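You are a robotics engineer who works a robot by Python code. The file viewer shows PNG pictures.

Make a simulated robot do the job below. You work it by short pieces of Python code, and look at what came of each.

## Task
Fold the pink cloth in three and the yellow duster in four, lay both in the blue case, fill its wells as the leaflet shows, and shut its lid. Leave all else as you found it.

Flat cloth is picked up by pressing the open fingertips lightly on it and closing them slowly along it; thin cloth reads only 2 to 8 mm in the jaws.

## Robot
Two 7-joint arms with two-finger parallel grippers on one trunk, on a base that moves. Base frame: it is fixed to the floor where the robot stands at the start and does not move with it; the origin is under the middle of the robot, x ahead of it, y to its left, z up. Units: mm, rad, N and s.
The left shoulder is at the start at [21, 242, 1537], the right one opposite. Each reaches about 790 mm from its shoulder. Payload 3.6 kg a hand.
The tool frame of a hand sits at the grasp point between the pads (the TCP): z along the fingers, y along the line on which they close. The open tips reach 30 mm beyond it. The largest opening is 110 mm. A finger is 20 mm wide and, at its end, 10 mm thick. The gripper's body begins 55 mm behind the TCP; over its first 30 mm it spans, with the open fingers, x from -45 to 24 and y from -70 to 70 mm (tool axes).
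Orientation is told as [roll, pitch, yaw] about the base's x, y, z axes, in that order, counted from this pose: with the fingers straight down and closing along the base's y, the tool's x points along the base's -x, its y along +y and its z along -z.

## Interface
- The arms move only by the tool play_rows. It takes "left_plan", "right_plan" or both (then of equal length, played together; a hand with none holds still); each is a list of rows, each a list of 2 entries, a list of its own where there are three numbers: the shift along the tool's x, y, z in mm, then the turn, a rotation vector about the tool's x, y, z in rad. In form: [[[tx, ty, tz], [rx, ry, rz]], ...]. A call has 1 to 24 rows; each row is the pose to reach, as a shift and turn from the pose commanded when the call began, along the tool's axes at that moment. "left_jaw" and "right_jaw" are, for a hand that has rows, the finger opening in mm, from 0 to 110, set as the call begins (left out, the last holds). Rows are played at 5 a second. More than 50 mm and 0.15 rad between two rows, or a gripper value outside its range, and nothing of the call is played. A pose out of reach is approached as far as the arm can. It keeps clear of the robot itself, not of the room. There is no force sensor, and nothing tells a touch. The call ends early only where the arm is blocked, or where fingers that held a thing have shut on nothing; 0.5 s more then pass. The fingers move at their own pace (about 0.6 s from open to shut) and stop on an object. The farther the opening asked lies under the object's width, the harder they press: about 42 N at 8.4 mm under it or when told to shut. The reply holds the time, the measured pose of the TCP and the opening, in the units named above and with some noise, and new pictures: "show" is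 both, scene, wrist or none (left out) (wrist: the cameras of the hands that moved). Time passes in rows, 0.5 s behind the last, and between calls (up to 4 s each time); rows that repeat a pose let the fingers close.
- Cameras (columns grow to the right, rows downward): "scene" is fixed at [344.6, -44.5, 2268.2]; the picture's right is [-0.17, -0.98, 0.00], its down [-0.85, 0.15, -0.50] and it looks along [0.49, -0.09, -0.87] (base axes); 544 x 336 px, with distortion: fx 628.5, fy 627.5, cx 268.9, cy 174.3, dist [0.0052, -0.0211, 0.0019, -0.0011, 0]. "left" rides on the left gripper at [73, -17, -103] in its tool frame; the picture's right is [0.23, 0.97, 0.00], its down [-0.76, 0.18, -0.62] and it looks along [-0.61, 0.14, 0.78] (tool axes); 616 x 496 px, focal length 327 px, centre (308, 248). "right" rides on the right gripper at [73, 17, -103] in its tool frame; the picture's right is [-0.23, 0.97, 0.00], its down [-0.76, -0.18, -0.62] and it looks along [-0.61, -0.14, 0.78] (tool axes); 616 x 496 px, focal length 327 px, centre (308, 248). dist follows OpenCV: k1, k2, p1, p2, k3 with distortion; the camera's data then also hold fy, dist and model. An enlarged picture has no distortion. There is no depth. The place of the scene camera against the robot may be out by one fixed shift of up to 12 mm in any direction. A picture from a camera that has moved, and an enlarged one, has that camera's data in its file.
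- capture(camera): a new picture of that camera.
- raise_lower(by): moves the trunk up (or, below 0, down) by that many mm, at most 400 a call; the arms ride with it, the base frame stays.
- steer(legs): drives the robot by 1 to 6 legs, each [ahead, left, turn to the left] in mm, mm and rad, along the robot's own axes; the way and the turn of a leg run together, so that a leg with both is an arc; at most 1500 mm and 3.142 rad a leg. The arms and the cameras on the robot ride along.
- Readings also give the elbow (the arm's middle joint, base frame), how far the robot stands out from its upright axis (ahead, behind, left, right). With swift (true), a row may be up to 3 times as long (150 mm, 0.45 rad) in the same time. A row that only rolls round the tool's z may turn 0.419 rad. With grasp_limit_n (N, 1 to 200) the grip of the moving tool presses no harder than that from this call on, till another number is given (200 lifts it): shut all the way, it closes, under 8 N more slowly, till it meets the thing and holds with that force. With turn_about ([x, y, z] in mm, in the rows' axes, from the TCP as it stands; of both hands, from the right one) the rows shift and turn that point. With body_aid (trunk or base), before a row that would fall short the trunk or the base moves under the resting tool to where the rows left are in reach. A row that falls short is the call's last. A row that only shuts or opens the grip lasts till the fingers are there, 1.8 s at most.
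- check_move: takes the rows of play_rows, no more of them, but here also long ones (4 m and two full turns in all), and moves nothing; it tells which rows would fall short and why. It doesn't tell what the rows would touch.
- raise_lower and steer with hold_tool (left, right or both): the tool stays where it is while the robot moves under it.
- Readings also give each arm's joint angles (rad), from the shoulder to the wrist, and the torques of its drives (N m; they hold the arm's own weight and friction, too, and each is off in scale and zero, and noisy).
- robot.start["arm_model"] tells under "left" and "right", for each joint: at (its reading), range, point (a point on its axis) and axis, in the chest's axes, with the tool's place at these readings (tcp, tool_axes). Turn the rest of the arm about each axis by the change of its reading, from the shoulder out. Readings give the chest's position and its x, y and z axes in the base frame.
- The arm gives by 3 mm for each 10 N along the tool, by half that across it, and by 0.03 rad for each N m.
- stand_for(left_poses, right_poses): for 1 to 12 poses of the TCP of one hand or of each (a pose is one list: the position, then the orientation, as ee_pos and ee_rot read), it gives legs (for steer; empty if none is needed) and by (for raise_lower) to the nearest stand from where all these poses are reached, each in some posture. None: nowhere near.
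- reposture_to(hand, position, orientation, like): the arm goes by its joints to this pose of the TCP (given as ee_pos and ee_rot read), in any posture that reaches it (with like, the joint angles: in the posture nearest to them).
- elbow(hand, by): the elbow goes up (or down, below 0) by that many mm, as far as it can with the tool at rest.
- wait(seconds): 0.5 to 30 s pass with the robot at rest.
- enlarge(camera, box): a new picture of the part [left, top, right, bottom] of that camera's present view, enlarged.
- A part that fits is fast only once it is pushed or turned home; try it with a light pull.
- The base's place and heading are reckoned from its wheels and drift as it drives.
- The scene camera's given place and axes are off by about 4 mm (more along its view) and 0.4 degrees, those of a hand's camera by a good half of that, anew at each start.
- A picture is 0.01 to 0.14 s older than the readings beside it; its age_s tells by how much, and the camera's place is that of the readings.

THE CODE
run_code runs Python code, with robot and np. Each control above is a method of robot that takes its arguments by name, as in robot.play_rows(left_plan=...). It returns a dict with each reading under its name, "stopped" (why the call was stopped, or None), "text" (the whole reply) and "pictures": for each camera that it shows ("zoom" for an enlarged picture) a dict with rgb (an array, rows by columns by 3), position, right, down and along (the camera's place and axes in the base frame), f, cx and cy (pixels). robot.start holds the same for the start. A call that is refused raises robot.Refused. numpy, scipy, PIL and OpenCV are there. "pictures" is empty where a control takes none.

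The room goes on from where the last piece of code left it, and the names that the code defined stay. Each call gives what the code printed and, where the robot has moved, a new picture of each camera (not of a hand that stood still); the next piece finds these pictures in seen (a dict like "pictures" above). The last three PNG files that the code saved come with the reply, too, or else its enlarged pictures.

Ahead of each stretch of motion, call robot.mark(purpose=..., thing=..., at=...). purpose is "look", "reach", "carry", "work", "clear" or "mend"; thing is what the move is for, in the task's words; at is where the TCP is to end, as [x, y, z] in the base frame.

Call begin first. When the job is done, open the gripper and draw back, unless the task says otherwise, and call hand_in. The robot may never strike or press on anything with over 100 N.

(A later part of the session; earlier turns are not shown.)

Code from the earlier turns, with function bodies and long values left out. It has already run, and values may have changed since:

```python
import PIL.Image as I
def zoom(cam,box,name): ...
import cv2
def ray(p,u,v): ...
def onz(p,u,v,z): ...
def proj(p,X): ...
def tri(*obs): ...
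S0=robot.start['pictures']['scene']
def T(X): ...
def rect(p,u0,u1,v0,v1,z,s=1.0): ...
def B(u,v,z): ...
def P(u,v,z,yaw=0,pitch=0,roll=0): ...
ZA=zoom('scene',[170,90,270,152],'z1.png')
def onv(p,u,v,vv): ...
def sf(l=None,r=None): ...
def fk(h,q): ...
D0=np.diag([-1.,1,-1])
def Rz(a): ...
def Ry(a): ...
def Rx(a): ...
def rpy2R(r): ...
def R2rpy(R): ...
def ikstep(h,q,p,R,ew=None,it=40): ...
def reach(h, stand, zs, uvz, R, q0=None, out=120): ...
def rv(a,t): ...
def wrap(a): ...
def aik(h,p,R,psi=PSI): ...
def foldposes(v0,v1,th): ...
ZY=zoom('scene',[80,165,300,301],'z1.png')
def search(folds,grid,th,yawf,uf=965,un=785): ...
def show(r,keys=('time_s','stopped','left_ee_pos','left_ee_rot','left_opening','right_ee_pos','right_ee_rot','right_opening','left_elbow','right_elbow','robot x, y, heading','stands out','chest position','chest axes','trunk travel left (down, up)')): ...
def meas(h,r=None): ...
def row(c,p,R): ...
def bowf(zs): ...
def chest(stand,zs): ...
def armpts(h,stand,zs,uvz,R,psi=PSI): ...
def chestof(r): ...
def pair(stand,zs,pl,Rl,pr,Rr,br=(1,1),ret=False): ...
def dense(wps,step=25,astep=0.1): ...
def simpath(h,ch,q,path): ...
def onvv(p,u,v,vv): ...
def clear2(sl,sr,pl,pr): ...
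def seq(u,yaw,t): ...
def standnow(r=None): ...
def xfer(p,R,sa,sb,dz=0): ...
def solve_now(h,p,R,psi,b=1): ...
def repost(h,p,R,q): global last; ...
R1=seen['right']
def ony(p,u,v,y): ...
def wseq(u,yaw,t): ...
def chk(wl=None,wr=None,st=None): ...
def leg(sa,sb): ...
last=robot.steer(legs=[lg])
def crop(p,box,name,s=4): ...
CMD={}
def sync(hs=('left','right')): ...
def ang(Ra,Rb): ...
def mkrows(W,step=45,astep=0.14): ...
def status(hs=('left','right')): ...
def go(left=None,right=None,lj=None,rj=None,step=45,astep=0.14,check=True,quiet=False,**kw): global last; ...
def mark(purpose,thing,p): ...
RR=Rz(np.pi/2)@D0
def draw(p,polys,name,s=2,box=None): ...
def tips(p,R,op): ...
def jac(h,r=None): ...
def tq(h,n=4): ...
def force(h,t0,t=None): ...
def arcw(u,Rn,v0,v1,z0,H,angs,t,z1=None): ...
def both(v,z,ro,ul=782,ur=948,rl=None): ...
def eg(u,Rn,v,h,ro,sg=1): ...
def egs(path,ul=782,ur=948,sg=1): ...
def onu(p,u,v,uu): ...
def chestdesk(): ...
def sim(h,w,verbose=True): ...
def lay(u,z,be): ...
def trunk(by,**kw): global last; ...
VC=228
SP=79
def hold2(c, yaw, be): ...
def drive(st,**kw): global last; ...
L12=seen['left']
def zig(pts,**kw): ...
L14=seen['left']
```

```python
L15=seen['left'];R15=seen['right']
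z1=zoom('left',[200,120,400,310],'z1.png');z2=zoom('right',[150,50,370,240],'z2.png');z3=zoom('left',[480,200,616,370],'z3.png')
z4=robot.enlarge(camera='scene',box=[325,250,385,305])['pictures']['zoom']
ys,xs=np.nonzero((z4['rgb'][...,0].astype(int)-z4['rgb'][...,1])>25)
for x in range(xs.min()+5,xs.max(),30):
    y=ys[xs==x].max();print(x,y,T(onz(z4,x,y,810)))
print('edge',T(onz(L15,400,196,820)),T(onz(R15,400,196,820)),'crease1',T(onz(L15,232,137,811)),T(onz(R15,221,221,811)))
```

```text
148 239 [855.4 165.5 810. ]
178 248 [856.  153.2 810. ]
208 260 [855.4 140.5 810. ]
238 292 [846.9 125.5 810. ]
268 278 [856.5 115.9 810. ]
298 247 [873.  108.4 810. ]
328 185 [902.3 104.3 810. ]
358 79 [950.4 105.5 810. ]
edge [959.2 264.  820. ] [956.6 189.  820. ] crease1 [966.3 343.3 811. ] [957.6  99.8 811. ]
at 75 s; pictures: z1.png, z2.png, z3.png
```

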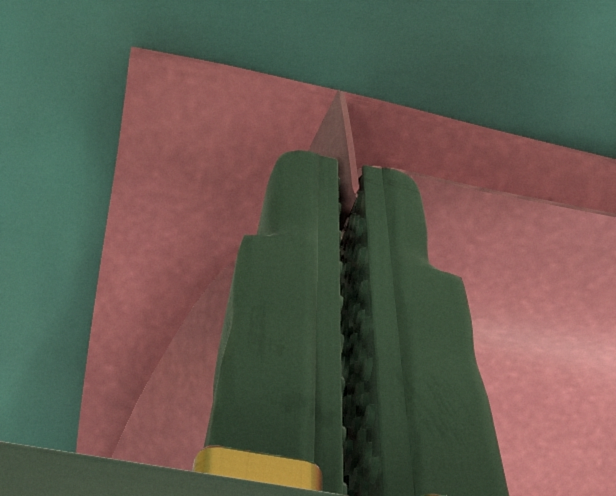

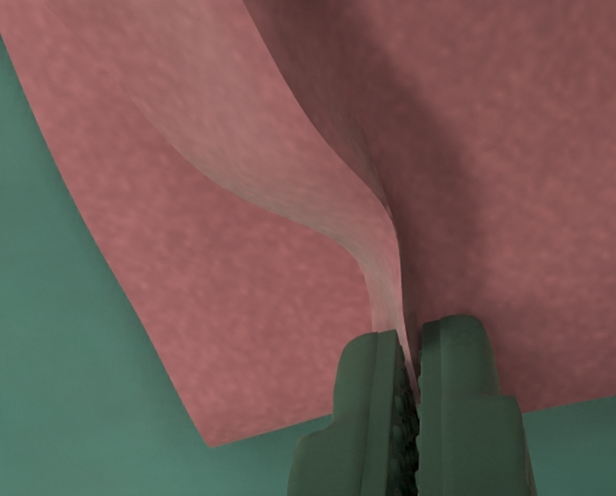

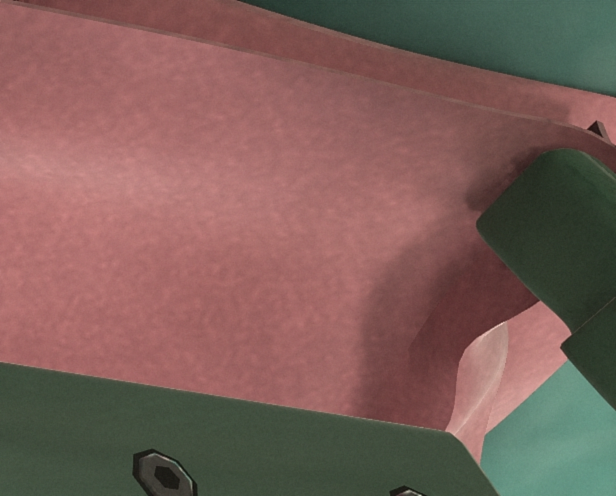

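```python
SP=81
zig([(945,866,0.2)],step=10)
mark('clear','pink cloth',(935,VC+SP,950))
w=[hold2((945,VC,868),0,0.2),hold2((940,VC,900),0,0.15),hold2((925,VC,950),0,0.1)]
go([a for a,b in w],[b for a,b in w],lj=50,rj=50,step=[2,20,30])
```

```text
left err 0.0 mg [1.85, 0.57, 0.49, 1.11, 1.57, 1.91, 1.48] Emin [ 803.1  499.4 1243.9] Emax [ 803.1  499.4 1243.9] Wmax [ 907.1  309.  1052.2]
right err 0.0 mg [1.83, 0.57, 0.45, 1.12, 1.56, 1.94, 1.37] Emin [ 806.4  -40.4 1248.5] Emax [ 806.4  -40.4 1248.5] Wmax [ 907.2  147.  1052.3]
t 76.1
left p [944.4 307.2 866.5] dp [-0.6 -1.8  0.5] drot(mrad) [-2.  -1.  -0.3] open 2.8 q [1.11, 0.171, -2.068, 1.147, 1.283, -0.958, -1.515] elb [ 801.7  499.5 1243.1]
right p [944.5 147.4 866.1] dp [-0.5  0.4  0.1] drot(mrad) [6.9 0.  3.1] open 2.8 q [1.143, 0.169, -2.135, 1.159, 1.304, -0.906, 1.635] elb [ 806.3  -40.3 1251.1]
t 77.5
left p [924.3 308.6 950.5] dp [-0.7 -0.4  0.5] drot(mrad) [ 0.  -1.   0.1] open 49.7 q [1.293, 0.291, -2.035, 1.477, 1.492, -1.166, -1.426] elb [ 821.2  536.5 1299. ]
right p [925.  146.8 950.5] dp [ 0.  -0.2  0.5] drot(mrad) [ 0.  -3.   0.7] open 50.3 q [1.346, 0.274, -2.115, 1.484, 1.511, -1.098, 1.721] elb [ 827.4  -72.3 1311.9]
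at 77 s; pictures: scene, right, left
```

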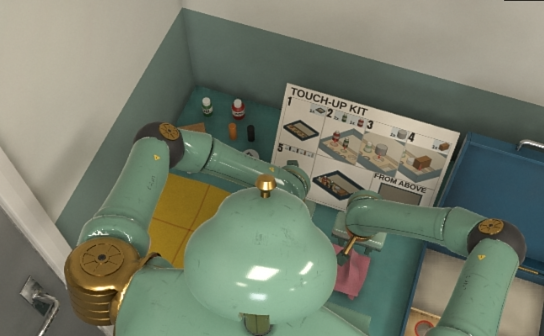

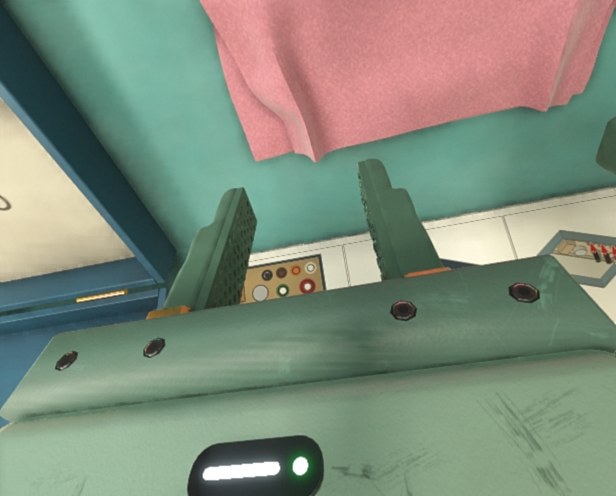

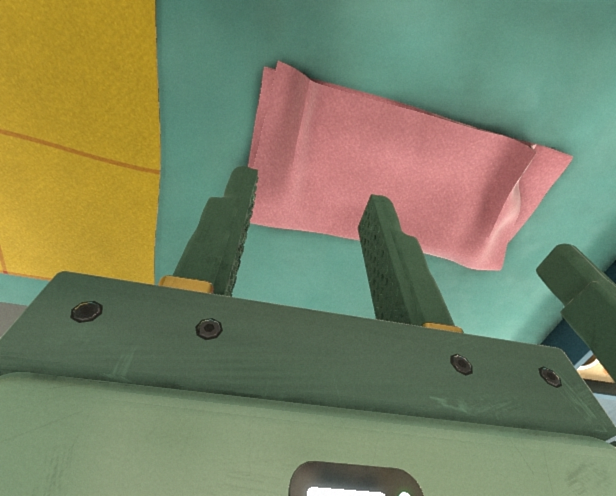

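```python
L16=seen['left'];R16=seen['right']
def rectp(p,u0,u1,v0,v1,z,s=2.0,grid=50,name=None):
    im=rect(p,float(u0),float(u1),float(v0),float(v1),float(z),s).copy()
    for u in range(int(np.ceil(u0/grid))*grid,int(u1),grid):
        y=int((u1-u)*s);cv2.line(im,(0,y),(im.shape[1],y),(255,255,255),1);cv2.putText(im,str(u),(2,y-2),0,0.4,(255,255,0),1)
    for v in range(int(np.ceil(v0/grid))*grid,int(v1),grid):
        x=int((v1-v)*s);cv2.line(im,(x,0),(x,im.shape[0]),(255,255,255),1);cv2.putText(im,str(v),(x+2,12),0,0.4,(255,255,0),1)
    if name: I.fromarray(im).save(name)
    return im
rectp(L16,800,1010,60,460,808,2.5,name='m.png')
z1=zoom('left',[440,120,600,290],'z1.png');z2=zoom('right',[180,0,400,177],'z2.png')
```

```text
at 77 s; pictures: m.png, z1.png, z2.png
```

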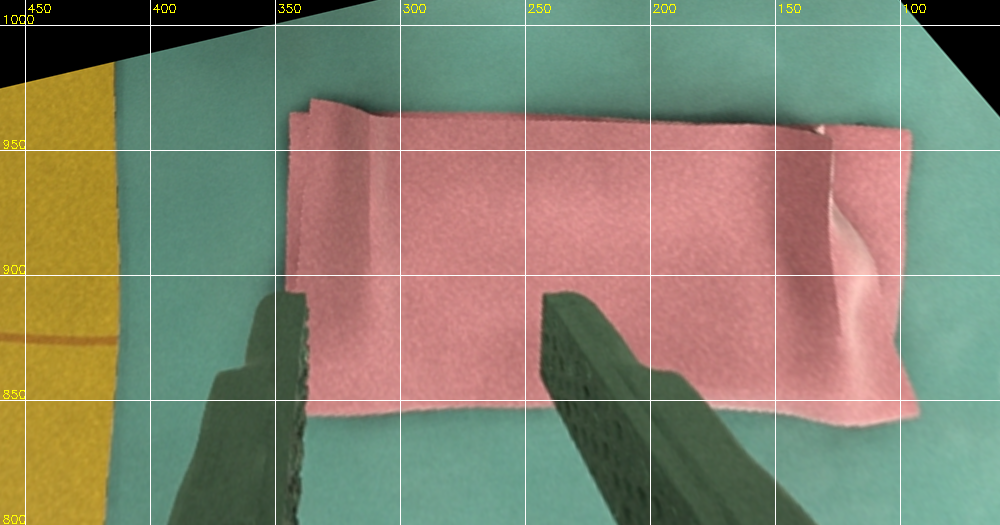

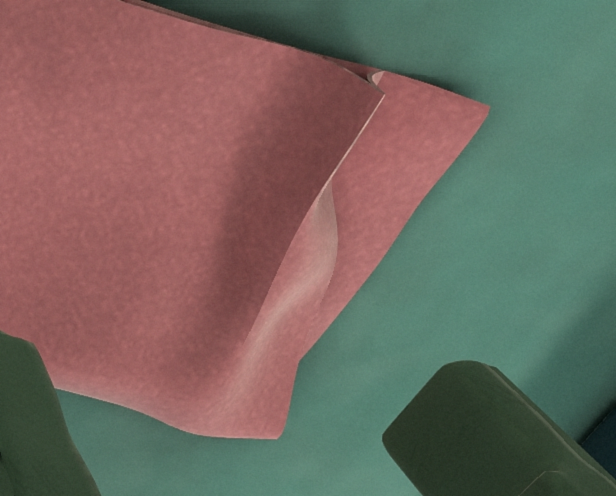

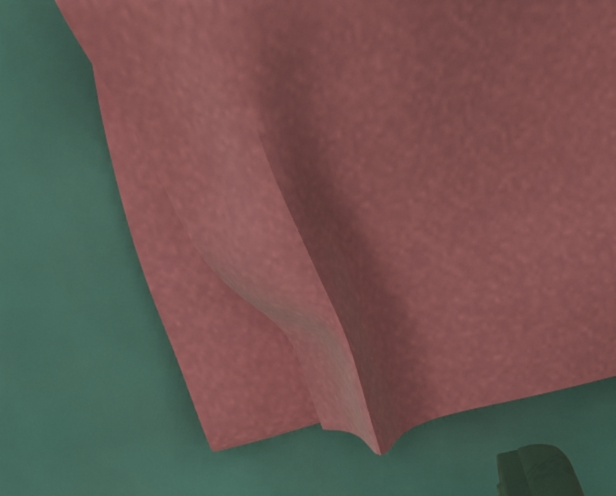

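```python
L0=robot.start['pictures']['left']
print('floor line',[T(onz(L0,*uv,0)) for uv in ((300,189),(482,14),(287,190),(200,272),(245,228),(266,202))])
print('R1',[T(onz(R1,*uv,0)) for uv in ((316,190),(505,131),(302,196),(278,194))])
for vv in (680,700,740):
    print(vv,'handle',[T(onv(S0,*uv,vv)) for uv in ((30,285),(40,296),(54,305),(35,333))],'frame',T(onv(S0,0,172,vv)),T(onv(S0,132,335,vv)),'dado',T(onv(S0,182,8,vv)),T(onv(S0,60,215,vv)))
zoom('scene',[0,250,110,336],'z1.png');print('table left',T(onz(ZY,47,266,803)),T(onz(ZA,130,0,803)),T(onz(ZA,0,245,803)))
print('table left in L12',[T(onz(L12,*uv,803)) for uv in ((12,5),(0,95))])
```

```text
floor line [array([607.1, 735.7,  -0. ]), array([-177.4,  731.3,    0. ]), array([646.5, 701.2,   0. ]), array([1273.9,  691.4,    0. ]), array([912.6, 691.8,   0. ]), array([747.9, 675.5,   0. ])]
R1 [array([608.7, 703. ,   0. ]), array([-153.9,  709. ,    0. ]), array([676.2, 710.5,   0. ]), array([769.9, 663.2,   0. ])]
680 handle [array([ 537.6,  680. , 1174.5]), array([ 536.8,  680. , 1115.6]), array([ 544.6,  680. , 1039.1]), array([ 480.,  680., 1053.])] frame [ 622.8  680.  1447.9] [650.2 680.  459.9] dado [1220.4  680.  1220.6] [ 668.1  680.  1213.6]
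700 handle [array([ 545.6,  700. , 1134.3]), array([ 544.8,  700. , 1073.3]), array([552.8, 700. , 993.9]), array([ 485.9,  700. , 1008.3])] frame [ 633.9  700.  1417.8] [662.3 700.  393.5] dado [1253.5  700.  1182.1] [ 680.9  700.  1174.8]
740 handle [array([ 561.6,  740. , 1053.9]), array([560.8, 740. , 988.5]), array([569.4, 740. , 903.6]), array([497.7, 740. , 919. ])] frame [ 656.2  740.  1357.4] [686.6 740.  260.5] dado [1319.8  740.  1105. ] [ 706.5  740.  1097.3]
table left [694.2 723.7 803. ] [1294.   731.5  803. ] [1124.9  730.7  803. ]
table left in L12 [array([1124.7,  720. ,  803. ]), array([1001. ,  719.6,  803. ])]
at 77 s; pictures: z1.png
```

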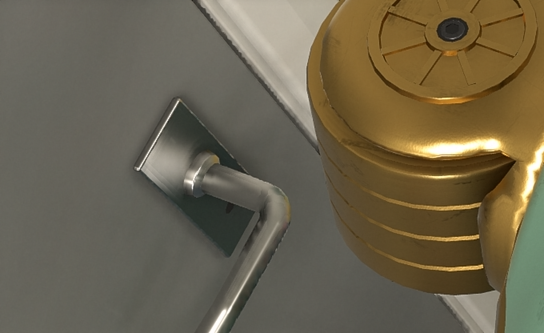

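```python
print(last['time_s'])
F1=[(555,915,0),(555,832,0),(555,900,0.1),(540,965,0.35),(525,955,0.45),(505,938,0.5),(470,912,0.55),(435,878,0.6),(405,845,0.65),(380,880,0.6)]
def f1(u,yaw): return [((u,v,z),Rx(l)@Rz(yaw)@D0) for v,z,l in F1]
def f2(v,yaw,ro): return [((u,v,z),Ry(-l)@Rx(ro)@Rz(yaw)@D0) for u,z,l in ((872,890,0),(872,832,0),(872,900,.1),(862,965,.35),(825,938,.5),(725,845,.65),(700,880,.6))]
for st in ((550,240,0.6),(560,200,0.7),(570,230,0.7)):
  for zs in (1260,1300):
    print(st,zs)
    for h,u,yaw,psis,w2 in (('left',787,0,(0.5,0.7,0.9),f2(516,-np.pi/2,-0.2)),('right',957,0,(0.8,1.1),f2(426,np.pi/2,0.2))):
        for ps in psis:
            w=f1(u,yaw);a=armpts(h,st,zs,*w[0],np.array([ps]))
            if a is None: print('  ',h,'none');continue
            s=simpath(h,chest(st,zs),a[0][1,0],dense(w,step=25))
            s2=simpath(h,chest(st,zs),s['Q'][-1],dense(w[-1:]+w2,step=25))
            print('  ',h,ps,'err',s['err'].max().round(),s['mg'].min(0).round(2).tolist(),'Ev',s['E'][:,1].max().round(),'| err2',s2['err'].max().round(),s2['mg'].min().round(2),s2['E'][:,1].max().round())
```

```text
77.5
(550, 240, 0.6) 1260
   left 0.5 err 31.0 [1.41, 0.24, 0.68, 0.41, 0.74, 0.02, 0.42] Ev 695.0 | err2 2.0 0.02 680.0
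   left 0.7 err 27.0 [1.41, 0.24, 0.68, 0.41, 0.74, 0.02, 0.42] Ev 695.0 | err2 2.0 0.02 680.0
   left 0.9 err 0.0 [1.58, 0.24, 0.68, 0.41, 0.75, 0.03, 0.43] Ev 696.0 | err2 1.0 0.02 680.0
   right 0.8 err 0.0 [1.46, 0.18, 1.6, 0.53, 1.55, 0.83, 0.83] Ev 283.0 | err2 72.0 0.02 211.0
   right 1.1 err 0.0 [1.64, 0.22, 1.38, 0.53, 1.4, 0.96, 0.78] Ev 283.0 | err2 0.0 0.02 261.0
(550, 240, 0.6) 1300
   left 0.5 err 150.0 [1.37, 0.26, 0.8, 0.51, 0.87, 0.02, 0.59] Ev 660.0 | err2 0.0 0.02 706.0
   left 0.7 err 8.0 [1.51, 0.29, 0.8, 0.51, 0.96, 0.02, 0.59] Ev 663.0 | err2 0.0 0.02 706.0
   left 0.9 err 3.0 [1.61, 0.29, 0.8, 0.51, 0.96, 0.02, 0.59] Ev 663.0 | err2 0.0 0.02 706.0
   right 0.8 err 11.0 [1.46, 0.07, 1.58, 0.32, 1.66, 1.02, 0.97] Ev 306.0 | err2 0.0 0.3 184.0
   right 1.1 err 11.0 [1.64, 0.09, 1.35, 0.32, 1.49, 1.15, 0.9] Ev 305.0 | err2 0.0 0.27 218.0
(560, 200, 0.7) 1260
   left 0.5 err 60.0 [1.49, 0.3, 0.71, 0.48, 0.84, 0.02, 0.55] Ev 650.0 | err2 1.0 0.02 647.0
   left 0.7 err 8.0 [1.54, 0.3, 0.71, 0.48, 0.84, 0.02, 0.55] Ev 650.0 | err2 1.0 0.02 647.0
   left 0.9 err 0.0 [1.66, 0.3, 0.71, 0.48, 0.86, 0.02, 0.55] Ev 652.0 | err2 1.0 0.02 647.0
   right 0.8 err 0.0 [1.47, 0.16, 1.62, 0.5, 1.58, 0.88, 0.79] Ev 285.0 | err2 25.0 0.02 241.0
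   right 1.1 err 0.0 [1.66, 0.19, 1.39, 0.5, 1.41, 1.0, 0.73] Ev 286.0 | err2 0.0 0.14 275.0
(560, 200, 0.7) 1300
   left 0.5 err 103.0 [1.36, 0.21, 1.36, 0.57, 1.56, 0.02, 1.62] Ev 524.0 | err2 0.0 0.21 626.0
   left 0.7 err 13.0 [1.59, 0.35, 0.88, 0.57, 1.1, 0.02, 0.75] Ev 607.0 | err2 0.0 0.07 666.0
   left 0.9 err 13.0 [1.68, 0.35, 0.88, 0.57, 1.13, 0.02, 0.75] Ev 609.0 | err2 0.0 0.07 666.0
   right 0.8 err 1488.0 [0.02, 0.02, 0.36, 0.02, 0.02, 0.02, 0.02] Ev 328.0 | err2 1283.0 0.02 331.0
   right 1.1 err 1428.0 [0.02, 0.02, 1.21, 0.02, 0.02, 0.02, 0.02] Ev 327.0 | err2 1431.0 0.02 318.0
(570, 230, 0.7) 1260
   left 0.5 err 31.0 [1.44, 0.22, 0.65, 0.43, 0.78, 0.02, 0.46] Ev 680.0 | err2 1.0 0.02 666.0
   left 0.7 err 28.0 [1.44, 0.22, 0.65, 0.43, 0.78, 0.02, 0.46] Ev 680.0 | err2 1.0 0.02 666.0
   left 0.9 err 0.0 [1.6, 0.22, 0.65, 0.43, 0.79, 0.03, 0.47] Ev 680.0 | err2 1.0 0.02 666.0
   right 0.8 err 0.0 [1.37, 0.31, 1.62, 0.42, 1.53, 0.73, 0.7] Ev 272.0 | err2 5.0 0.02 299.0
   right 1.1 err 0.0 [1.57, 0.36, 1.4, 0.42, 1.37, 0.89, 0.65] Ev 272.0 | err2 0.0 0.11 308.0
(570, 230, 0.7) 1300
   left 0.5 err 183.0 [1.28, 0.02, 1.37, 0.52, 1.55, 0.02, 1.62] Ev 541.0 | err2 0.0 0.2 641.0
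   left 0.7 err 11.0 [1.54, 0.28, 0.76, 0.52, 1.02, 0.02, 0.64] Ev 643.0 | err2 0.0 0.02 690.0
   left 0.9 err 5.0 [1.64, 0.28, 0.76, 0.52, 1.02, 0.02, 0.64] Ev 643.0 | err2 0.0 0.02 690.0
   right 0.8 err 0.0 [1.39, 0.22, 1.59, 0.56, 1.64, 0.95, 0.83] Ev 289.0 | err2 0.0 0.17 210.0
   right 1.1 err 0.0 [1.59, 0.25, 1.36, 0.56, 1.46, 1.07, 0.76] Ev 289.0 | err2 0.0 0.17 247.0
at 77 s; pictures: none, as the robot has not moved
```

```python
F1=[(872,915,0,0),(872,832,0,0),(872,900,0.1,0),(857,965,0.35,-20),(842,955,0.45,-30),(822,938,0.5,-30),(787,912,0.55,-30),(752,878,0.6,-30),(722,845,0.65,-30),(700,880,0.6,-30)]
def f1(v,yaw): return [((u,v+dv,z),Ry(-l)@Rz(yaw)@D0) for u,z,l,dv in F1]
for st in ((480,330,0.35),(480,300,0.5),(450,330,0.4),(500,260,0.6)):
  for zs in (1270,1330):
    print(st,zs)
    for h,v,yaw,psis in (('left',640,np.pi/2,(0.3,0.6)),('right',470,np.pi/2,(0.7,1.1,1.4))):
        for ps in psis:
            w=f1(v,yaw);a=armpts(h,st,zs,*w[0],np.array([ps]))
            if a is None: print('  ',h,'none');continue
            s=simpath(h,chest(st,zs),a[0][1,0],dense(w,step=25))
            i=s['E'][:,1].argmax()
            print('  ',h,ps,'err',s['err'].max().round(),s['mg'].min(0).round(2).tolist(),'E',s['E'][i].round(),s['Q'][0])
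```

```text
(480, 330, 0.35) 1270
   left 0.3 err 0.0 [0.84, 0.48, 2.1, 0.13, 1.58, 0.31, 0.36] E [ 317.  693. 1008.] [ 0.6  0.1 -0.4  1.5  1.3 -2.6  2.6]
   left 0.6 err 0.0 [0.92, 0.62, 1.97, 0.13, 1.45, 0.44, 0.25] E [ 329.  729. 1021.] [ 0.6  0.2 -0.6  1.5  1.4 -2.4  2.7]
   right 0.7 err 19.0 [1.55, 0.4, 0.89, 0.54, 1.24, 0.02, 1.55] E [ 778.  204. 1018.] [ 0.7  0.  -0.9  1.5  1.4 -2.4  0.6]
   right 1.1 err 66.0 [1.78, 0.4, 0.73, 0.54, 1.26, 0.02, 1.06] E [ 775.  205. 1017.] [ 0.9  0.1 -1.2  1.5  1.5 -2.1  0.7]
   right 1.4 err 0.0 [1.72, 0.29, 0.5, 0.54, 1.24, 0.26, 1.02] E [ 816.  261. 1080.] [ 1.1  0.2 -1.4  1.5  1.6 -1.9  0.7]
(480, 330, 0.35) 1330
   left 0.3 err 0.0 [0.83, 0.48, 2.08, 0.36, 1.86, 0.7, 0.61] E [ 312.  677. 1061.] [ 0.5  0.1 -0.4  1.3  1.  -2.2  2.3]
   left 0.6 err 0.0 [0.94, 0.59, 1.88, 0.36, 1.69, 0.79, 0.46] E [ 331.  727. 1078.] [ 0.6  0.2 -0.6  1.3  1.2 -2.1  2.5]
   right 0.7 err 0.0 [1.43, 0.38, 1.03, 0.69, 1.7, 0.44, 2.0] E [ 759.  209. 1077.] [ 0.6  0.  -0.9  1.3  1.2 -2.1  0.4]
   right 1.1 err 0.0 [1.66, 0.43, 0.79, 0.69, 1.5, 0.44, 1.69] E [ 794.  202. 1100.] [ 0.8  0.1 -1.2  1.3  1.4 -1.9  0.5]
   right 1.4 err 0.0 [1.86, 0.36, 0.56, 0.69, 1.37, 0.47, 1.42] E [ 772.  222. 1091.] [ 1.   0.1 -1.5  1.3  1.5 -1.7  0.5]
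(480, 300, 0.5) 1270
   left 0.3 err 0.0 [1.0, 0.39, 2.03, 0.24, 1.72, 0.48, 0.55] E [308. 636. 989.] [ 0.7 -0.  -0.4  1.3  1.1 -2.4  2.4]
   left 0.6 err 0.0 [1.09, 0.51, 1.87, 0.24, 1.55, 0.58, 0.43] E [ 314.  683. 1008.] [ 0.8  0.1 -0.6  1.3  1.3 -2.3  2.5]
   right 0.7 err 34.0 [1.75, 0.33, 0.69, 0.53, 1.02, 0.02, 0.73] E [ 814.  263. 1056.] [ 0.6  0.1 -0.8  1.6  1.4 -2.4  0.7]
   right 1.1 err 4.0 [1.92, 0.35, 0.69, 0.53, 1.14, 0.02, 0.85] E [ 816.  257. 1055.] [ 0.9  0.2 -1.1  1.6  1.6 -2.1  0.8]
   right 1.4 err 0.0 [1.7, 0.28, 0.51, 0.53, 1.19, 0.32, 0.92] E [ 833.  290. 1098.] [ 1.1  0.3 -1.4  1.6  1.6 -1.9  0.8]
(480, 300, 0.5) 1330
   left 0.3 err 0.0 [0.97, 0.36, 2.04, 0.46, 1.95, 0.84, 0.79] E [ 303.  618. 1043.] [ 0.7 -0.  -0.4  1.1  0.9 -2.   2.1]
   left 0.6 err 0.0 [1.09, 0.43, 1.82, 0.46, 1.76, 0.91, 0.63] E [ 312.  676. 1065.] [ 0.7  0.1 -0.7  1.1  1.1 -2.   2.3]
   right 0.7 err 0.0 [1.44, 0.41, 1.09, 0.68, 1.68, 0.37, 1.87] E [ 783.  199. 1073.] [ 0.6  0.1 -0.9  1.4  1.2 -2.1  0.5]
   right 1.1 err 0.0 [1.67, 0.42, 0.83, 0.68, 1.49, 0.36, 1.54] E [ 757.  201. 1059.] [ 0.8  0.2 -1.2  1.4  1.4 -1.9  0.6]
   right 1.4 err 0.0 [1.85, 0.36, 0.58, 0.68, 1.37, 0.44, 1.28] E [ 790.  239. 1095.] [ 1.   0.2 -1.5  1.4  1.5 -1.7  0.6]
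(450, 330, 0.4) 1270
   left 0.3 err 0.0 [1.02, 0.41, 2.04, 0.23, 1.72, 0.48, 0.46] E [317. 684. 989.] [ 0.7  0.  -0.4  1.3  1.1 -2.4  2.5]
   left 0.6 err 0.0 [1.12, 0.52, 1.88, 0.23, 1.55, 0.58, 0.33] E [ 330.  728. 1006.] [ 0.8  0.1 -0.6  1.3  1.3 -2.3  2.6]
   right 0.7 err 11.0 [1.52, 0.45, 1.05, 0.54, 1.39, 0.02, 1.77] E [ 769.  206. 1024.] [ 0.7  0.1 -0.8  1.5  1.4 -2.4  0.6]
   right 1.1 err 14.0 [1.73, 0.49, 0.82, 0.54, 1.3, 0.02, 1.36] E [ 762.  196. 1016.] [ 0.9  0.2 -1.1  1.5  1.5 -2.1  0.6]
   right 1.4 err 0.0 [1.71, 0.4, 0.57, 0.54, 1.23, 0.26, 1.1] E [ 805.  246. 1074.] [ 1.1  0.3 -1.4  1.5  1.6 -1.8  0.6]
(450, 330, 0.4) 1330
   left 0.3 err 0.0 [0.98, 0.37, 2.05, 0.45, 1.96, 0.83, 0.7] E [ 308.  662. 1042.] [ 0.7 -0.  -0.4  1.1  0.9 -2.   2.2]
   left 0.6 err 0.0 [1.11, 0.45, 1.83, 0.45, 1.75, 0.91, 0.53] E [ 325.  717. 1062.] [ 0.7  0.1 -0.7  1.1  1.1 -2.   2.3]
   right 0.7 err 0.0 [1.44, 0.41, 1.12, 0.71, 1.69, 0.49, 2.05] E [ 748.  215. 1083.] [ 0.7  0.  -0.9  1.3  1.2 -2.   0.3]
   right 1.1 err 0.0 [1.68, 0.49, 0.86, 0.71, 1.49, 0.49, 1.74] E [ 781.  208. 1106.] [ 0.8  0.2 -1.2  1.3  1.4 -1.8  0.4]
   right 1.4 err 0.0 [1.85, 0.44, 0.61, 0.71, 1.36, 0.52, 1.48] E [ 763.  216. 1093.] [ 1.   0.2 -1.5  1.3  1.5 -1.6  0.4]
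(500, 260, 0.6) 1270
   left 0.3 err 0.0 [1.03, 0.36, 2.04, 0.3, 1.73, 0.54, 0.69] E [ 581.  591. 1031.] [ 0.7 -0.  -0.4  1.2  1.1 -2.3  2.3]
   left 0.6 err 0.0 [1.12, 0.47, 1.85, 0.3, 1.59, 0.64, 0.57] E [ 529.  635. 1022.] [ 0.8  0.1 -0.7  1.2  1.3 -2.2  2.3]
   right 0.7 err 10.0 [1.75, 0.28, 0.71, 0.57, 1.07, 0.02, 0.78] E [ 826.  270. 1061.] [ 0.6  0.1 -0.8  1.6  1.4 -2.4  0.8]
   right 1.1 err 0.0 [1.9, 0.28, 0.71, 0.57, 1.08, 0.02, 0.79] E [ 826.  270. 1061.] [ 0.9  0.2 -1.1  1.6  1.5 -2.1  0.9]
   right 1.4 err 0.0 [1.67, 0.2, 0.51, 0.57, 1.13, 0.39, 0.89] E [ 839.  306. 1111.] [ 1.1  0.3 -1.4  1.6  1.6 -1.9  0.9]
(500, 260, 0.6) 1330
   left 0.3 err 0.0 [1.01, 0.31, 2.04, 0.52, 1.94, 0.86, 0.93] E [ 578.  577. 1094.] [ 0.7 -0.1 -0.4  1.   0.9 -2.   2. ]
   left 0.6 err 0.0 [1.13, 0.36, 1.81, 0.52, 1.78, 0.97, 0.77] E [ 511.  623. 1075.] [ 0.8  0.  -0.7  1.   1.1 -1.9  2.1]
   right 0.7 err 0.0 [1.47, 0.32, 1.09, 0.73, 1.68, 0.3, 1.74] E [ 811.  192. 1073.] [ 0.6  0.1 -0.9  1.4  1.2 -2.1  0.6]
   right 1.1 err 0.0 [1.72, 0.33, 0.82, 0.73, 1.49, 0.33, 1.4] E [ 776.  216. 1067.] [ 0.8  0.2 -1.2  1.4  1.4 -1.9  0.7]
   right 1.4 err 0.0 [1.84, 0.27, 0.57, 0.73, 1.37, 0.46, 1.19] E [ 804.  255. 1107.] [ 1.   0.2 -1.5  1.4  1.5 -1.7  0.7]
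at 77 s; pictures: none, as the robot has not moved
```

```python
ST3=(502,248,0.6);ZS3=1330
dz=last['chest position'][2]-ZS3;tg={}
for h,v,psi in (('left',640,0.2),('right',470,1.1)):
    H=((872,v,915),RR);p,R=xfer(*H,ST3,standnow(),dz);q=solve_now(h,p,R,psi);tg[h]=(p,R,q)
    c,Rc=chestdesk();q0=np.array(last[h+'_joint angles'])
    print(h,p,q.round(2).tolist())
    for s in (0.25,0.5,0.75,1):
        t,Rt,pts,_=fk(h,q0+(q-q0)*s);print('   ',Rc@t+c,(Rc@Rt)[:,2],Rc@pts[3]+c)
```

```text
left [1030.3  342.2  986.8] [0.73, -0.11, -0.3, 0.94, 0.78, -2.02, 1.95]
    [ 993.6  229.3 1016.9] [ 0.3 -0.1 -1. ] [ 814.   501.6 1267.2]
    [1049.9  224.6 1064.6] [ 0.4 -0.1 -0.9] [ 800.1  472.3 1238.4]
    [1071.4  276.8 1055.1] [ 0.3 -0.  -1. ] [ 780.2  448.  1210.9]
    [1030.5  342.3  986.8] [ 0. -0. -1.] [ 753.8  427.5 1184. ]
right [933.9 202.3 986.8] [0.85, 0.16, -1.22, 1.34, 1.43, -1.9, 0.69]
    [923.6 186.1 962.8] [ 0.1  0.  -1. ] [ 818.   -61.4 1280.9]
    [926.1 208.8 975.8] [ 0.1  0.  -1. ] [ 805.4  -51.4 1251.7]
    [930.6 214.1 985.1] [ 0.1  0.  -1. ] [ 789.5  -42.8 1224.1]
    [934.  202.1 986.9] [-0. -0. -1.] [ 770.3  -35.7 1198.3]
at 77 s; pictures: none, as the robot has not moved
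```

```python
for h in ('left','right'):
    mark('reach','yellow duster',tg[h][0])
    repost(h,*tg[h])
mark('reach','yellow duster',(872,640,915))
trunk(-dz)
print(T(np.array(last['left_elbow'])),last['stands out'])
E=xfer(T(np.array(last['left_elbow'])),np.eye(3),standnow(),ST3)[0];print('elbow after turn',E)
assert E[1]<590
drive(ST3);status()
```

```text
left None [0.716, -0.131, -0.262, 0.955, 0.747, -2.03, 1.934] [1030.   342.3  986.2] [ 751.   423.4 1182. ]
right None [0.857, 0.168, -1.222, 1.347, 1.438, -1.906, 0.693] [933.6 202.4 987.1] [ 770.6  -37.  1197.8]
chest [566.8, -66.8, 1329.2] {'left': array([1029.8,  341.5,  915.5]), 'right': array([933.5, 202.3, 916.4])} 49.7 50.3
[ 752.1  421.6 1100. ] [590.0, 300.0, 300.0, 340.0]
elbow after turn [ 597.9  547.5 1100. ]
stand [506.1 247.3  61.2] {'left': array([870.5, 640.5, 914.6]), 'right': array([871.1, 471.4, 914.8])} 49.7 50.3
left p [870.5 640.5 914.6] dp [0. 0. 0.] drot(mrad) [0. 0. 0.] open 49.7 q [0.7, -0.136, -0.251, 1.028, 0.754, -2.084, 1.958] elb [ 595.5  547.9 1100. ]
right p [871.1 471.4 914.8] dp [0. 0. 0.] drot(mrad) [0. 0. 0.] open 50.3 q [0.901, 0.192, -1.272, 1.391, 1.459, -1.885, 0.735] elb [ 887.6  182.3 1128.8]
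at 87 s; pictures: scene, right, left
```

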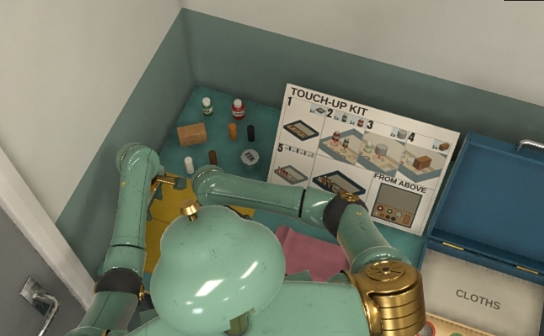

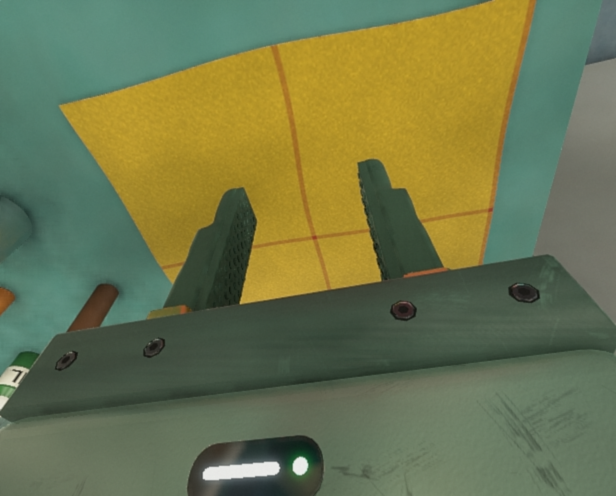

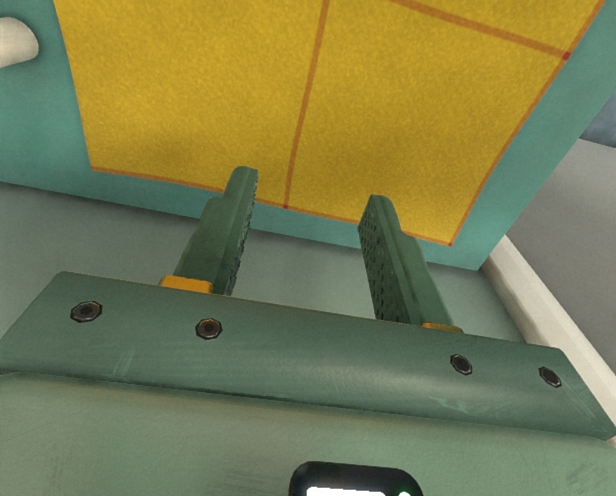

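```python
L17=seen['left'];R17=seen['right']
a=rectp(L17,690,1060,390,750,803,1.6);b=rectp(R17,690,1060,390,750,803,1.6);I.fromarray(np.hstack([a,b])).save('m.png')
print([T(onz(L17,*uv,803)) for uv in ((91,167),(286,207),(451,245),(567,56),(326,0),(480,270))])
print([T(onz(R17,*uv,803)) for uv in ((59,105),(275,45),(315,237),(491,210),(163,267))])
X,e=tri((L17,567,56),(R17,491,210));print(T(X),e)
```

```text
[array([1013.2,  697.5,  803. ]), array([874.2, 698.1, 803. ]), array([733.4, 702.7, 803. ]), array([736.7, 562.5, 803. ]), array([877.7, 569.6, 803. ]), array([694.4, 722.4, 803. ])]
[array([1015.9,  419.2,  803. ]), array([876.4, 418.6, 803. ]), array([882.8, 554.5, 803. ]), array([745.9, 559.6, 803. ]), array([1019.5,  556.6,  803. ])]
[741.9 561.7 803.6] [4.0, 4.0]
at 87 s; pictures: m.png
```

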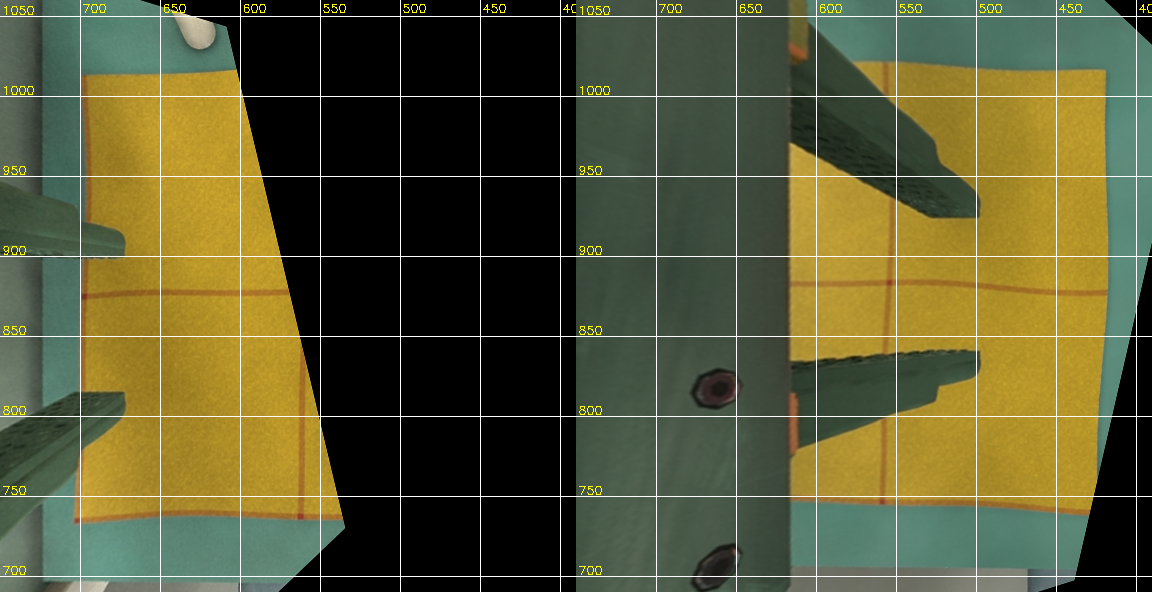

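```python
mark('reach','yellow duster',(875,640,831))
go(left=[((875,640,842),RR)],right=[((877,476,842),RR)],lj=52,rj=52,step=30,quiet=True)
T0={h:np.array(last[h+'_joint torques']) for h in ('left','right')}
go(left=[((875,640,831),RR)],right=[((877,476,831),RR)],step=4)
for h in T0: print(h,force(h,T0[h]))
```

```text
t 89.2
left p [874.3 640.3 831.1] dp [-0.7  0.3  0.1] drot(mrad) [-2.  -0.   3.9] open 49.8 q [0.813, -0.134, -0.377, 0.545, 0.63, -1.555, 1.744] elb [ 615.9  558.3 1125. ]
right p [877.1 476.3 832. ] dp [0.1 0.3 1. ] drot(mrad) [0.  0.  3.9] open 50.3 q [0.819, 0.086, -1.288, 1.065, 1.255, -1.597, 0.466] elb [ 855.2  200.4 1109. ]
left [ 0.4 -0.   1.4]
right [0.3 0.4 1.5]
at 89 s; pictures: scene, right, left
```

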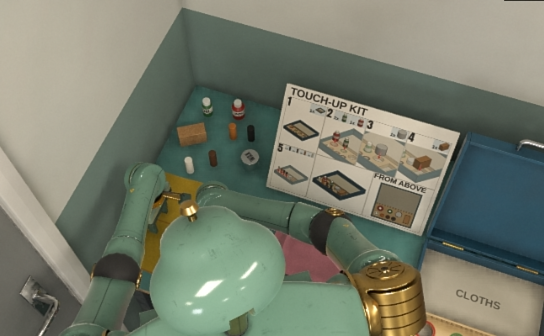

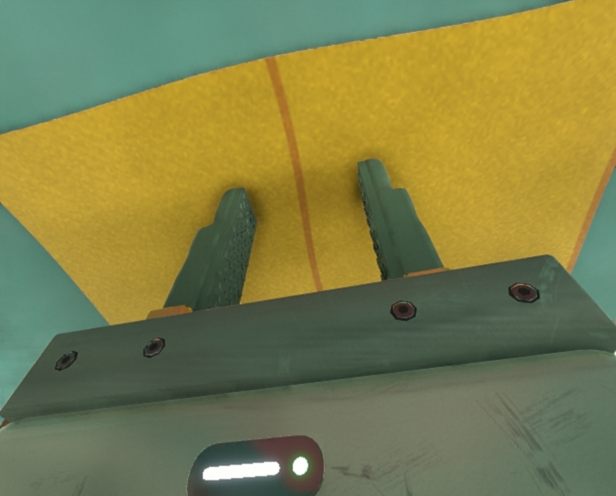

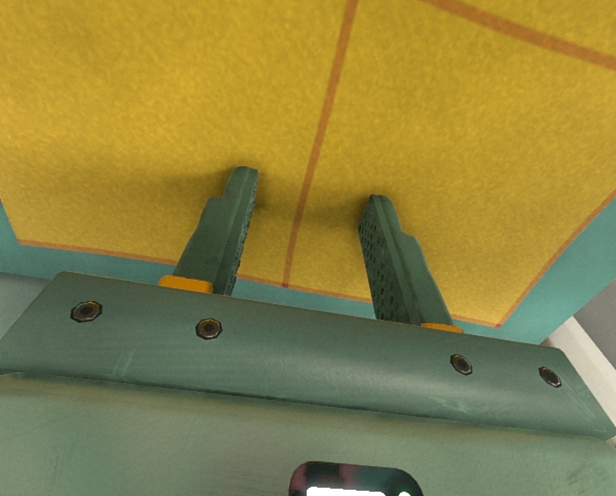

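```python
mark('work','yellow duster',(875,640,829))
zz={'left':828.5,'right':829.5}
for k in range(3):
    go(left=[((875,640,zz['left']),RR)],right=[((877,476,zz['right']),RR)],step=4,check=False,quiet=True)
    d={h:(meas(h)[0][2]-zz[h],force(h,T0[h])[2]) for h in zz};print(d)
    need=[h for h in zz if d[h][0]<0.9 and d[h][1]<3]
    if not need:break
    for h in need: zz[h]-=2
pics=[]
for op in (36,22,0):
    go(left=[CMD['left']],right=[CMD['right']],lj=op,rj=op,check=False,quiet=True,show='wrist')
    print(op,[(last[h+'_opening'],force(h,T0[h]),meas(h)[0]) for h in T0])
    pics.append(np.hstack([last['pictures'][h]['rgb'][20:300,130:490] for h in ('left','right')]))
I.fromarray(np.vstack(pics)).save('s.png')
```

```text
{'left': (np.float64(2.5), np.float64(3.293954602086701)), 'right': (np.float64(2.2999999999999545), np.float64(7.3721349296762915))}
36 [(36.2, array([0.3, 0.4, 4.3]), array([874.7, 640.3, 831. ])), (35.8, array([ 0.8, -0.5,  7.5]), array([877. , 476.3, 831.7]))]
22 [(21.7, array([-0. ,  0.1,  5.3]), array([874.7, 640.2, 831. ])), (21.0, array([ 0.6, -1.2,  7.5]), array([876.9, 476.2, 831.7]))]
0 [(2.0, array([-2.4, -1.2,  5.2]), array([874.6, 639.9, 831. ])), (2.5, array([0.6, 1.3, 6.3]), array([876.5, 476.6, 831.7]))]
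at 97 s; pictures: scene, right, left, s.png
```

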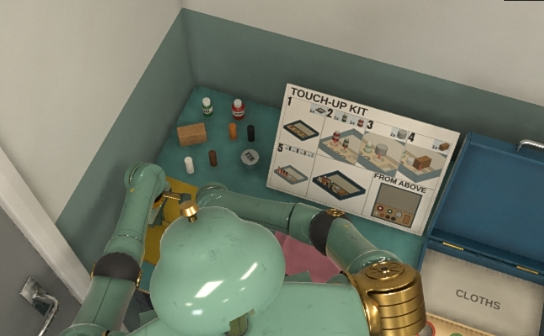

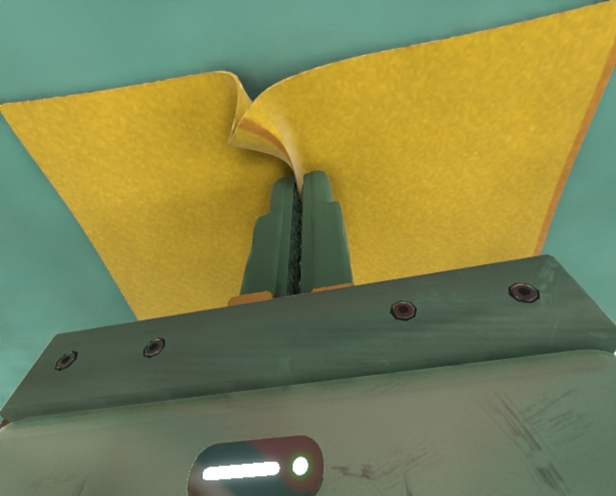

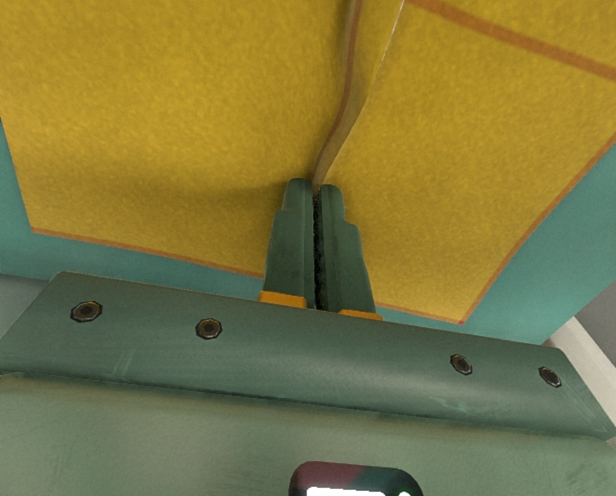

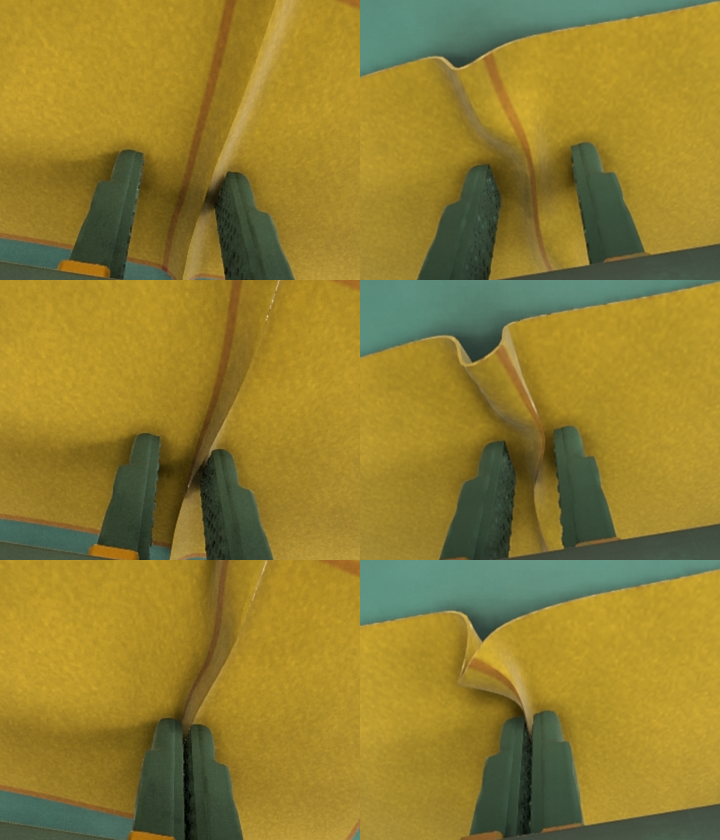

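```python
print(last['time_s'])
L18=seen['left'];R18=seen['right']
print([T(onz(L18,*uv,803)) for uv in ((31,231),(10,150),(463,324),(540,218),(612,145))])
print([T(onz(R18,*uv,803)) for uv in ((0,103),(70,208),(137,318),(614,2),(580,160),(545,255))])
a=rectp(L18,690,1060,390,750,803,1.6);b=rectp(R18,690,1060,390,750,803,1.6);I.fromarray(np.hstack([a,b])).save('m.png')
```

```text
96.8
[array([1003.4,  688. ,  803. ]), array([1000.3,  645.1,  803. ]), array([759.9, 704.5, 803. ]), array([764.8, 624.4, 803. ]), array([759.4, 586.5, 803. ])]
[array([979.7, 410.7, 803. ]), array([984.9, 457.3, 803. ]), array([997.7, 536.3, 803. ]), array([764.1, 428.7, 803. ]), array([759.7, 484.1, 803. ]), array([762.6, 536.8, 803. ])]
at 97 s; pictures: m.png
```

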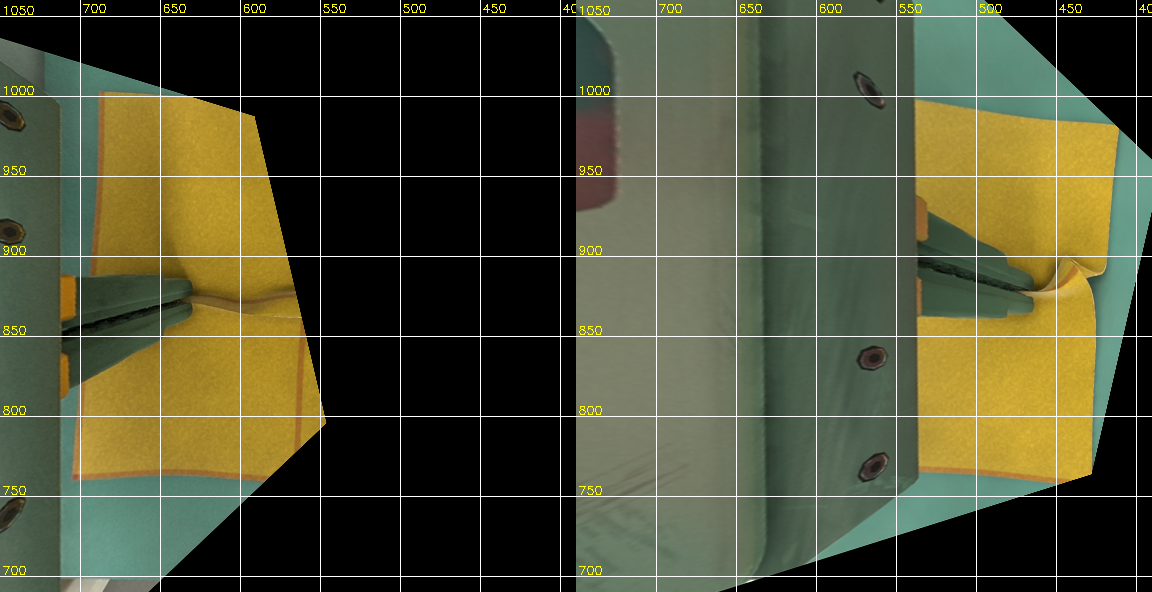

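```python
def f1p(pts):
    return [((u-1,640+dv,z),Ry(-l)@RR) for u,z,l,dv in pts],[((u+1,477+dv,z),Ry(-l)@RR) for u,z,l,dv in pts]
wl,wr=f1p([(876,860,0,0),(872,915,0.1,-10),(858,978,0.35,-30)])
a=sim('left',wl);b=sim('right',wr);assert a['E'][:,1].max()<600
mark('work','yellow duster',wl[-1][0])
go(wl,wr,step=[12,20,20])
```

```text
left err 0.0 mg [1.59, 0.27, 2.21, 0.6, 2.05, 0.75, 1.05] Emin [ 539.7  511.4 1053.8] Emax [ 610.8  557.3 1119.2] Wmax [ 874.9  640.  1156.4]
right err 0.0 mg [1.98, 0.5, 1.16, 0.77, 1.4, 0.57, 1.76] Emin [ 859.1  176.2 1111.4] Emax [ 902.   197.9 1145. ] Wmax [ 876.9  477.  1156.4]
t 99.3
left p [856.2 610.4 978. ] dp [-0.8  0.4  0. ] drot(mrad) [-2.   1.   1.9] open 2.0 q [0.438, -0.12, -0.227, 1.634, 0.824, -2.114, 1.97] elb [ 538.9  514.3 1054. ]
right p [858.3 447.4 978.3] dp [-0.7  0.4  0.3] drot(mrad) [ 0.  -1.   3.9] open 2.4 q [0.974, 0.23, -1.408, 1.751, 1.468, -2.297, 1.251] elb [ 902.1  179.3 1146. ]
at 99 s; pictures: scene, right, left
```

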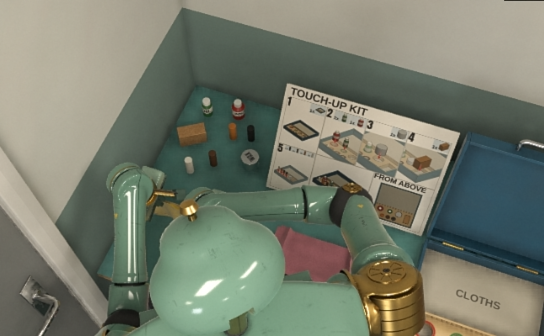

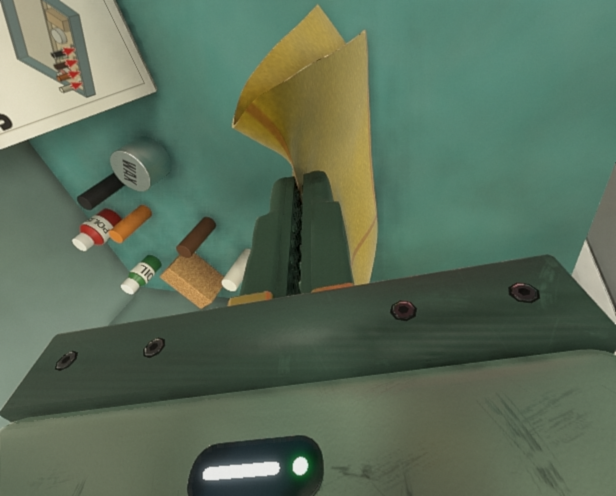

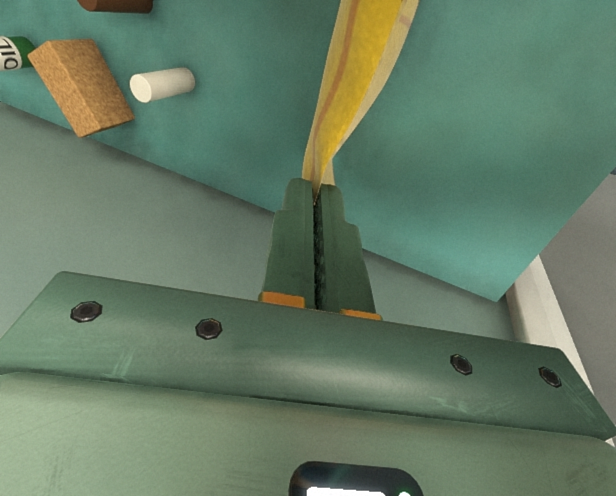

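```python
R19=seen['right'];L19=seen['left']
for z in (825,840): print(z,[T(onz(R19,*uv,z)) for uv in ((318,5),(364,31),(377,220))],[T(onz(L19,*uv,z)) for uv in ((340,0),(303,170))])
print(T(onz(R19,233,126,965)),T(onz(R19,233,126,950)))
wl,wr=f1p([(850,958,0.42,-32),(835,945,0.47,-33),(812,930,0.52,-34),(780,905,0.6,-34),(748,875,0.7,-34),(722,848,0.78,-34)])
a=sim('left',wl);b=sim('right',wr);chk(wl,wr)
```

```text
825 [array([890.2, 383.8, 825. ]), array([863. , 402.9, 825. ]), array([868.6, 550.1, 825. ])] [array([908.1, 537.9, 825. ]), array([905.2, 657.5, 825. ])]
840 [array([885. , 383.2, 840. ]), array([859.5, 401.1, 840. ]), array([864.8, 539.3, 840. ])] [array([904. , 537.8, 840. ]), array([901.3, 650.5, 840. ])]
[882.  406.9 965. ] [893.  411.7 950. ]
left err 0.0 mg [0.97, 0.31, 2.3, 0.66, 2.06, 0.84, 1.07] Emin [ 319.6  505.  1018.4] Emax [ 525.   517.3 1047.4] Wmax [ 781.6  609.  1144.1]
right err 0.0 mg [1.82, 0.24, 0.71, 0.77, 1.45, 0.44, 1.35] Emin [ 765.5  180.  1077.2] Emax [ 897.8  233.5 1140.1] Wmax [ 783.6  446.  1144.1]
every row is in reach
at 101 s; pictures: scene
```

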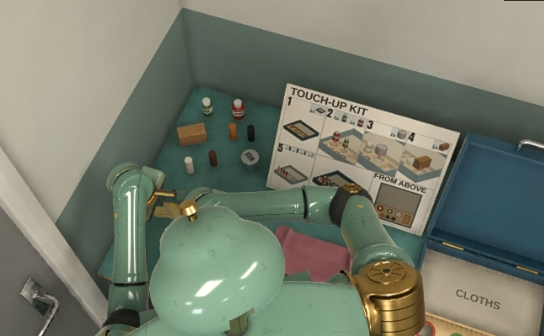

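```python
wl,wr=f1p([(862,959,0.4,-32),(850,948,0.46,-33),(826,935,0.52,-34),(791,908,0.6,-34),(755,876,0.7,-34),(724,843,0.78,-34)])
mark('work','yellow duster',wl[-1][0])
go(wl,wr,step=14)
```

```text
t 105.3
left p [722.9 606.1 843.4] dp [-0.1  0.1  0.4] drot(mrad) [-2.   2.   3.9] open 2.1 q [-0.175, 0.253, -0.223, 1.785, 0.768, -0.916, 1.325] elb [ 322.1  504.3 1026.1]
right p [724.2 442.9 843. ] dp [-0.8 -0.1  0. ] drot(mrad) [-2.   1.  -2.1] open 2.4 q [0.658, -0.166, -1.847, 1.276, 0.97, -2.358, 1.625] elb [ 763.6  232.4 1075.1]
at 105 s; pictures: scene, right, left
```

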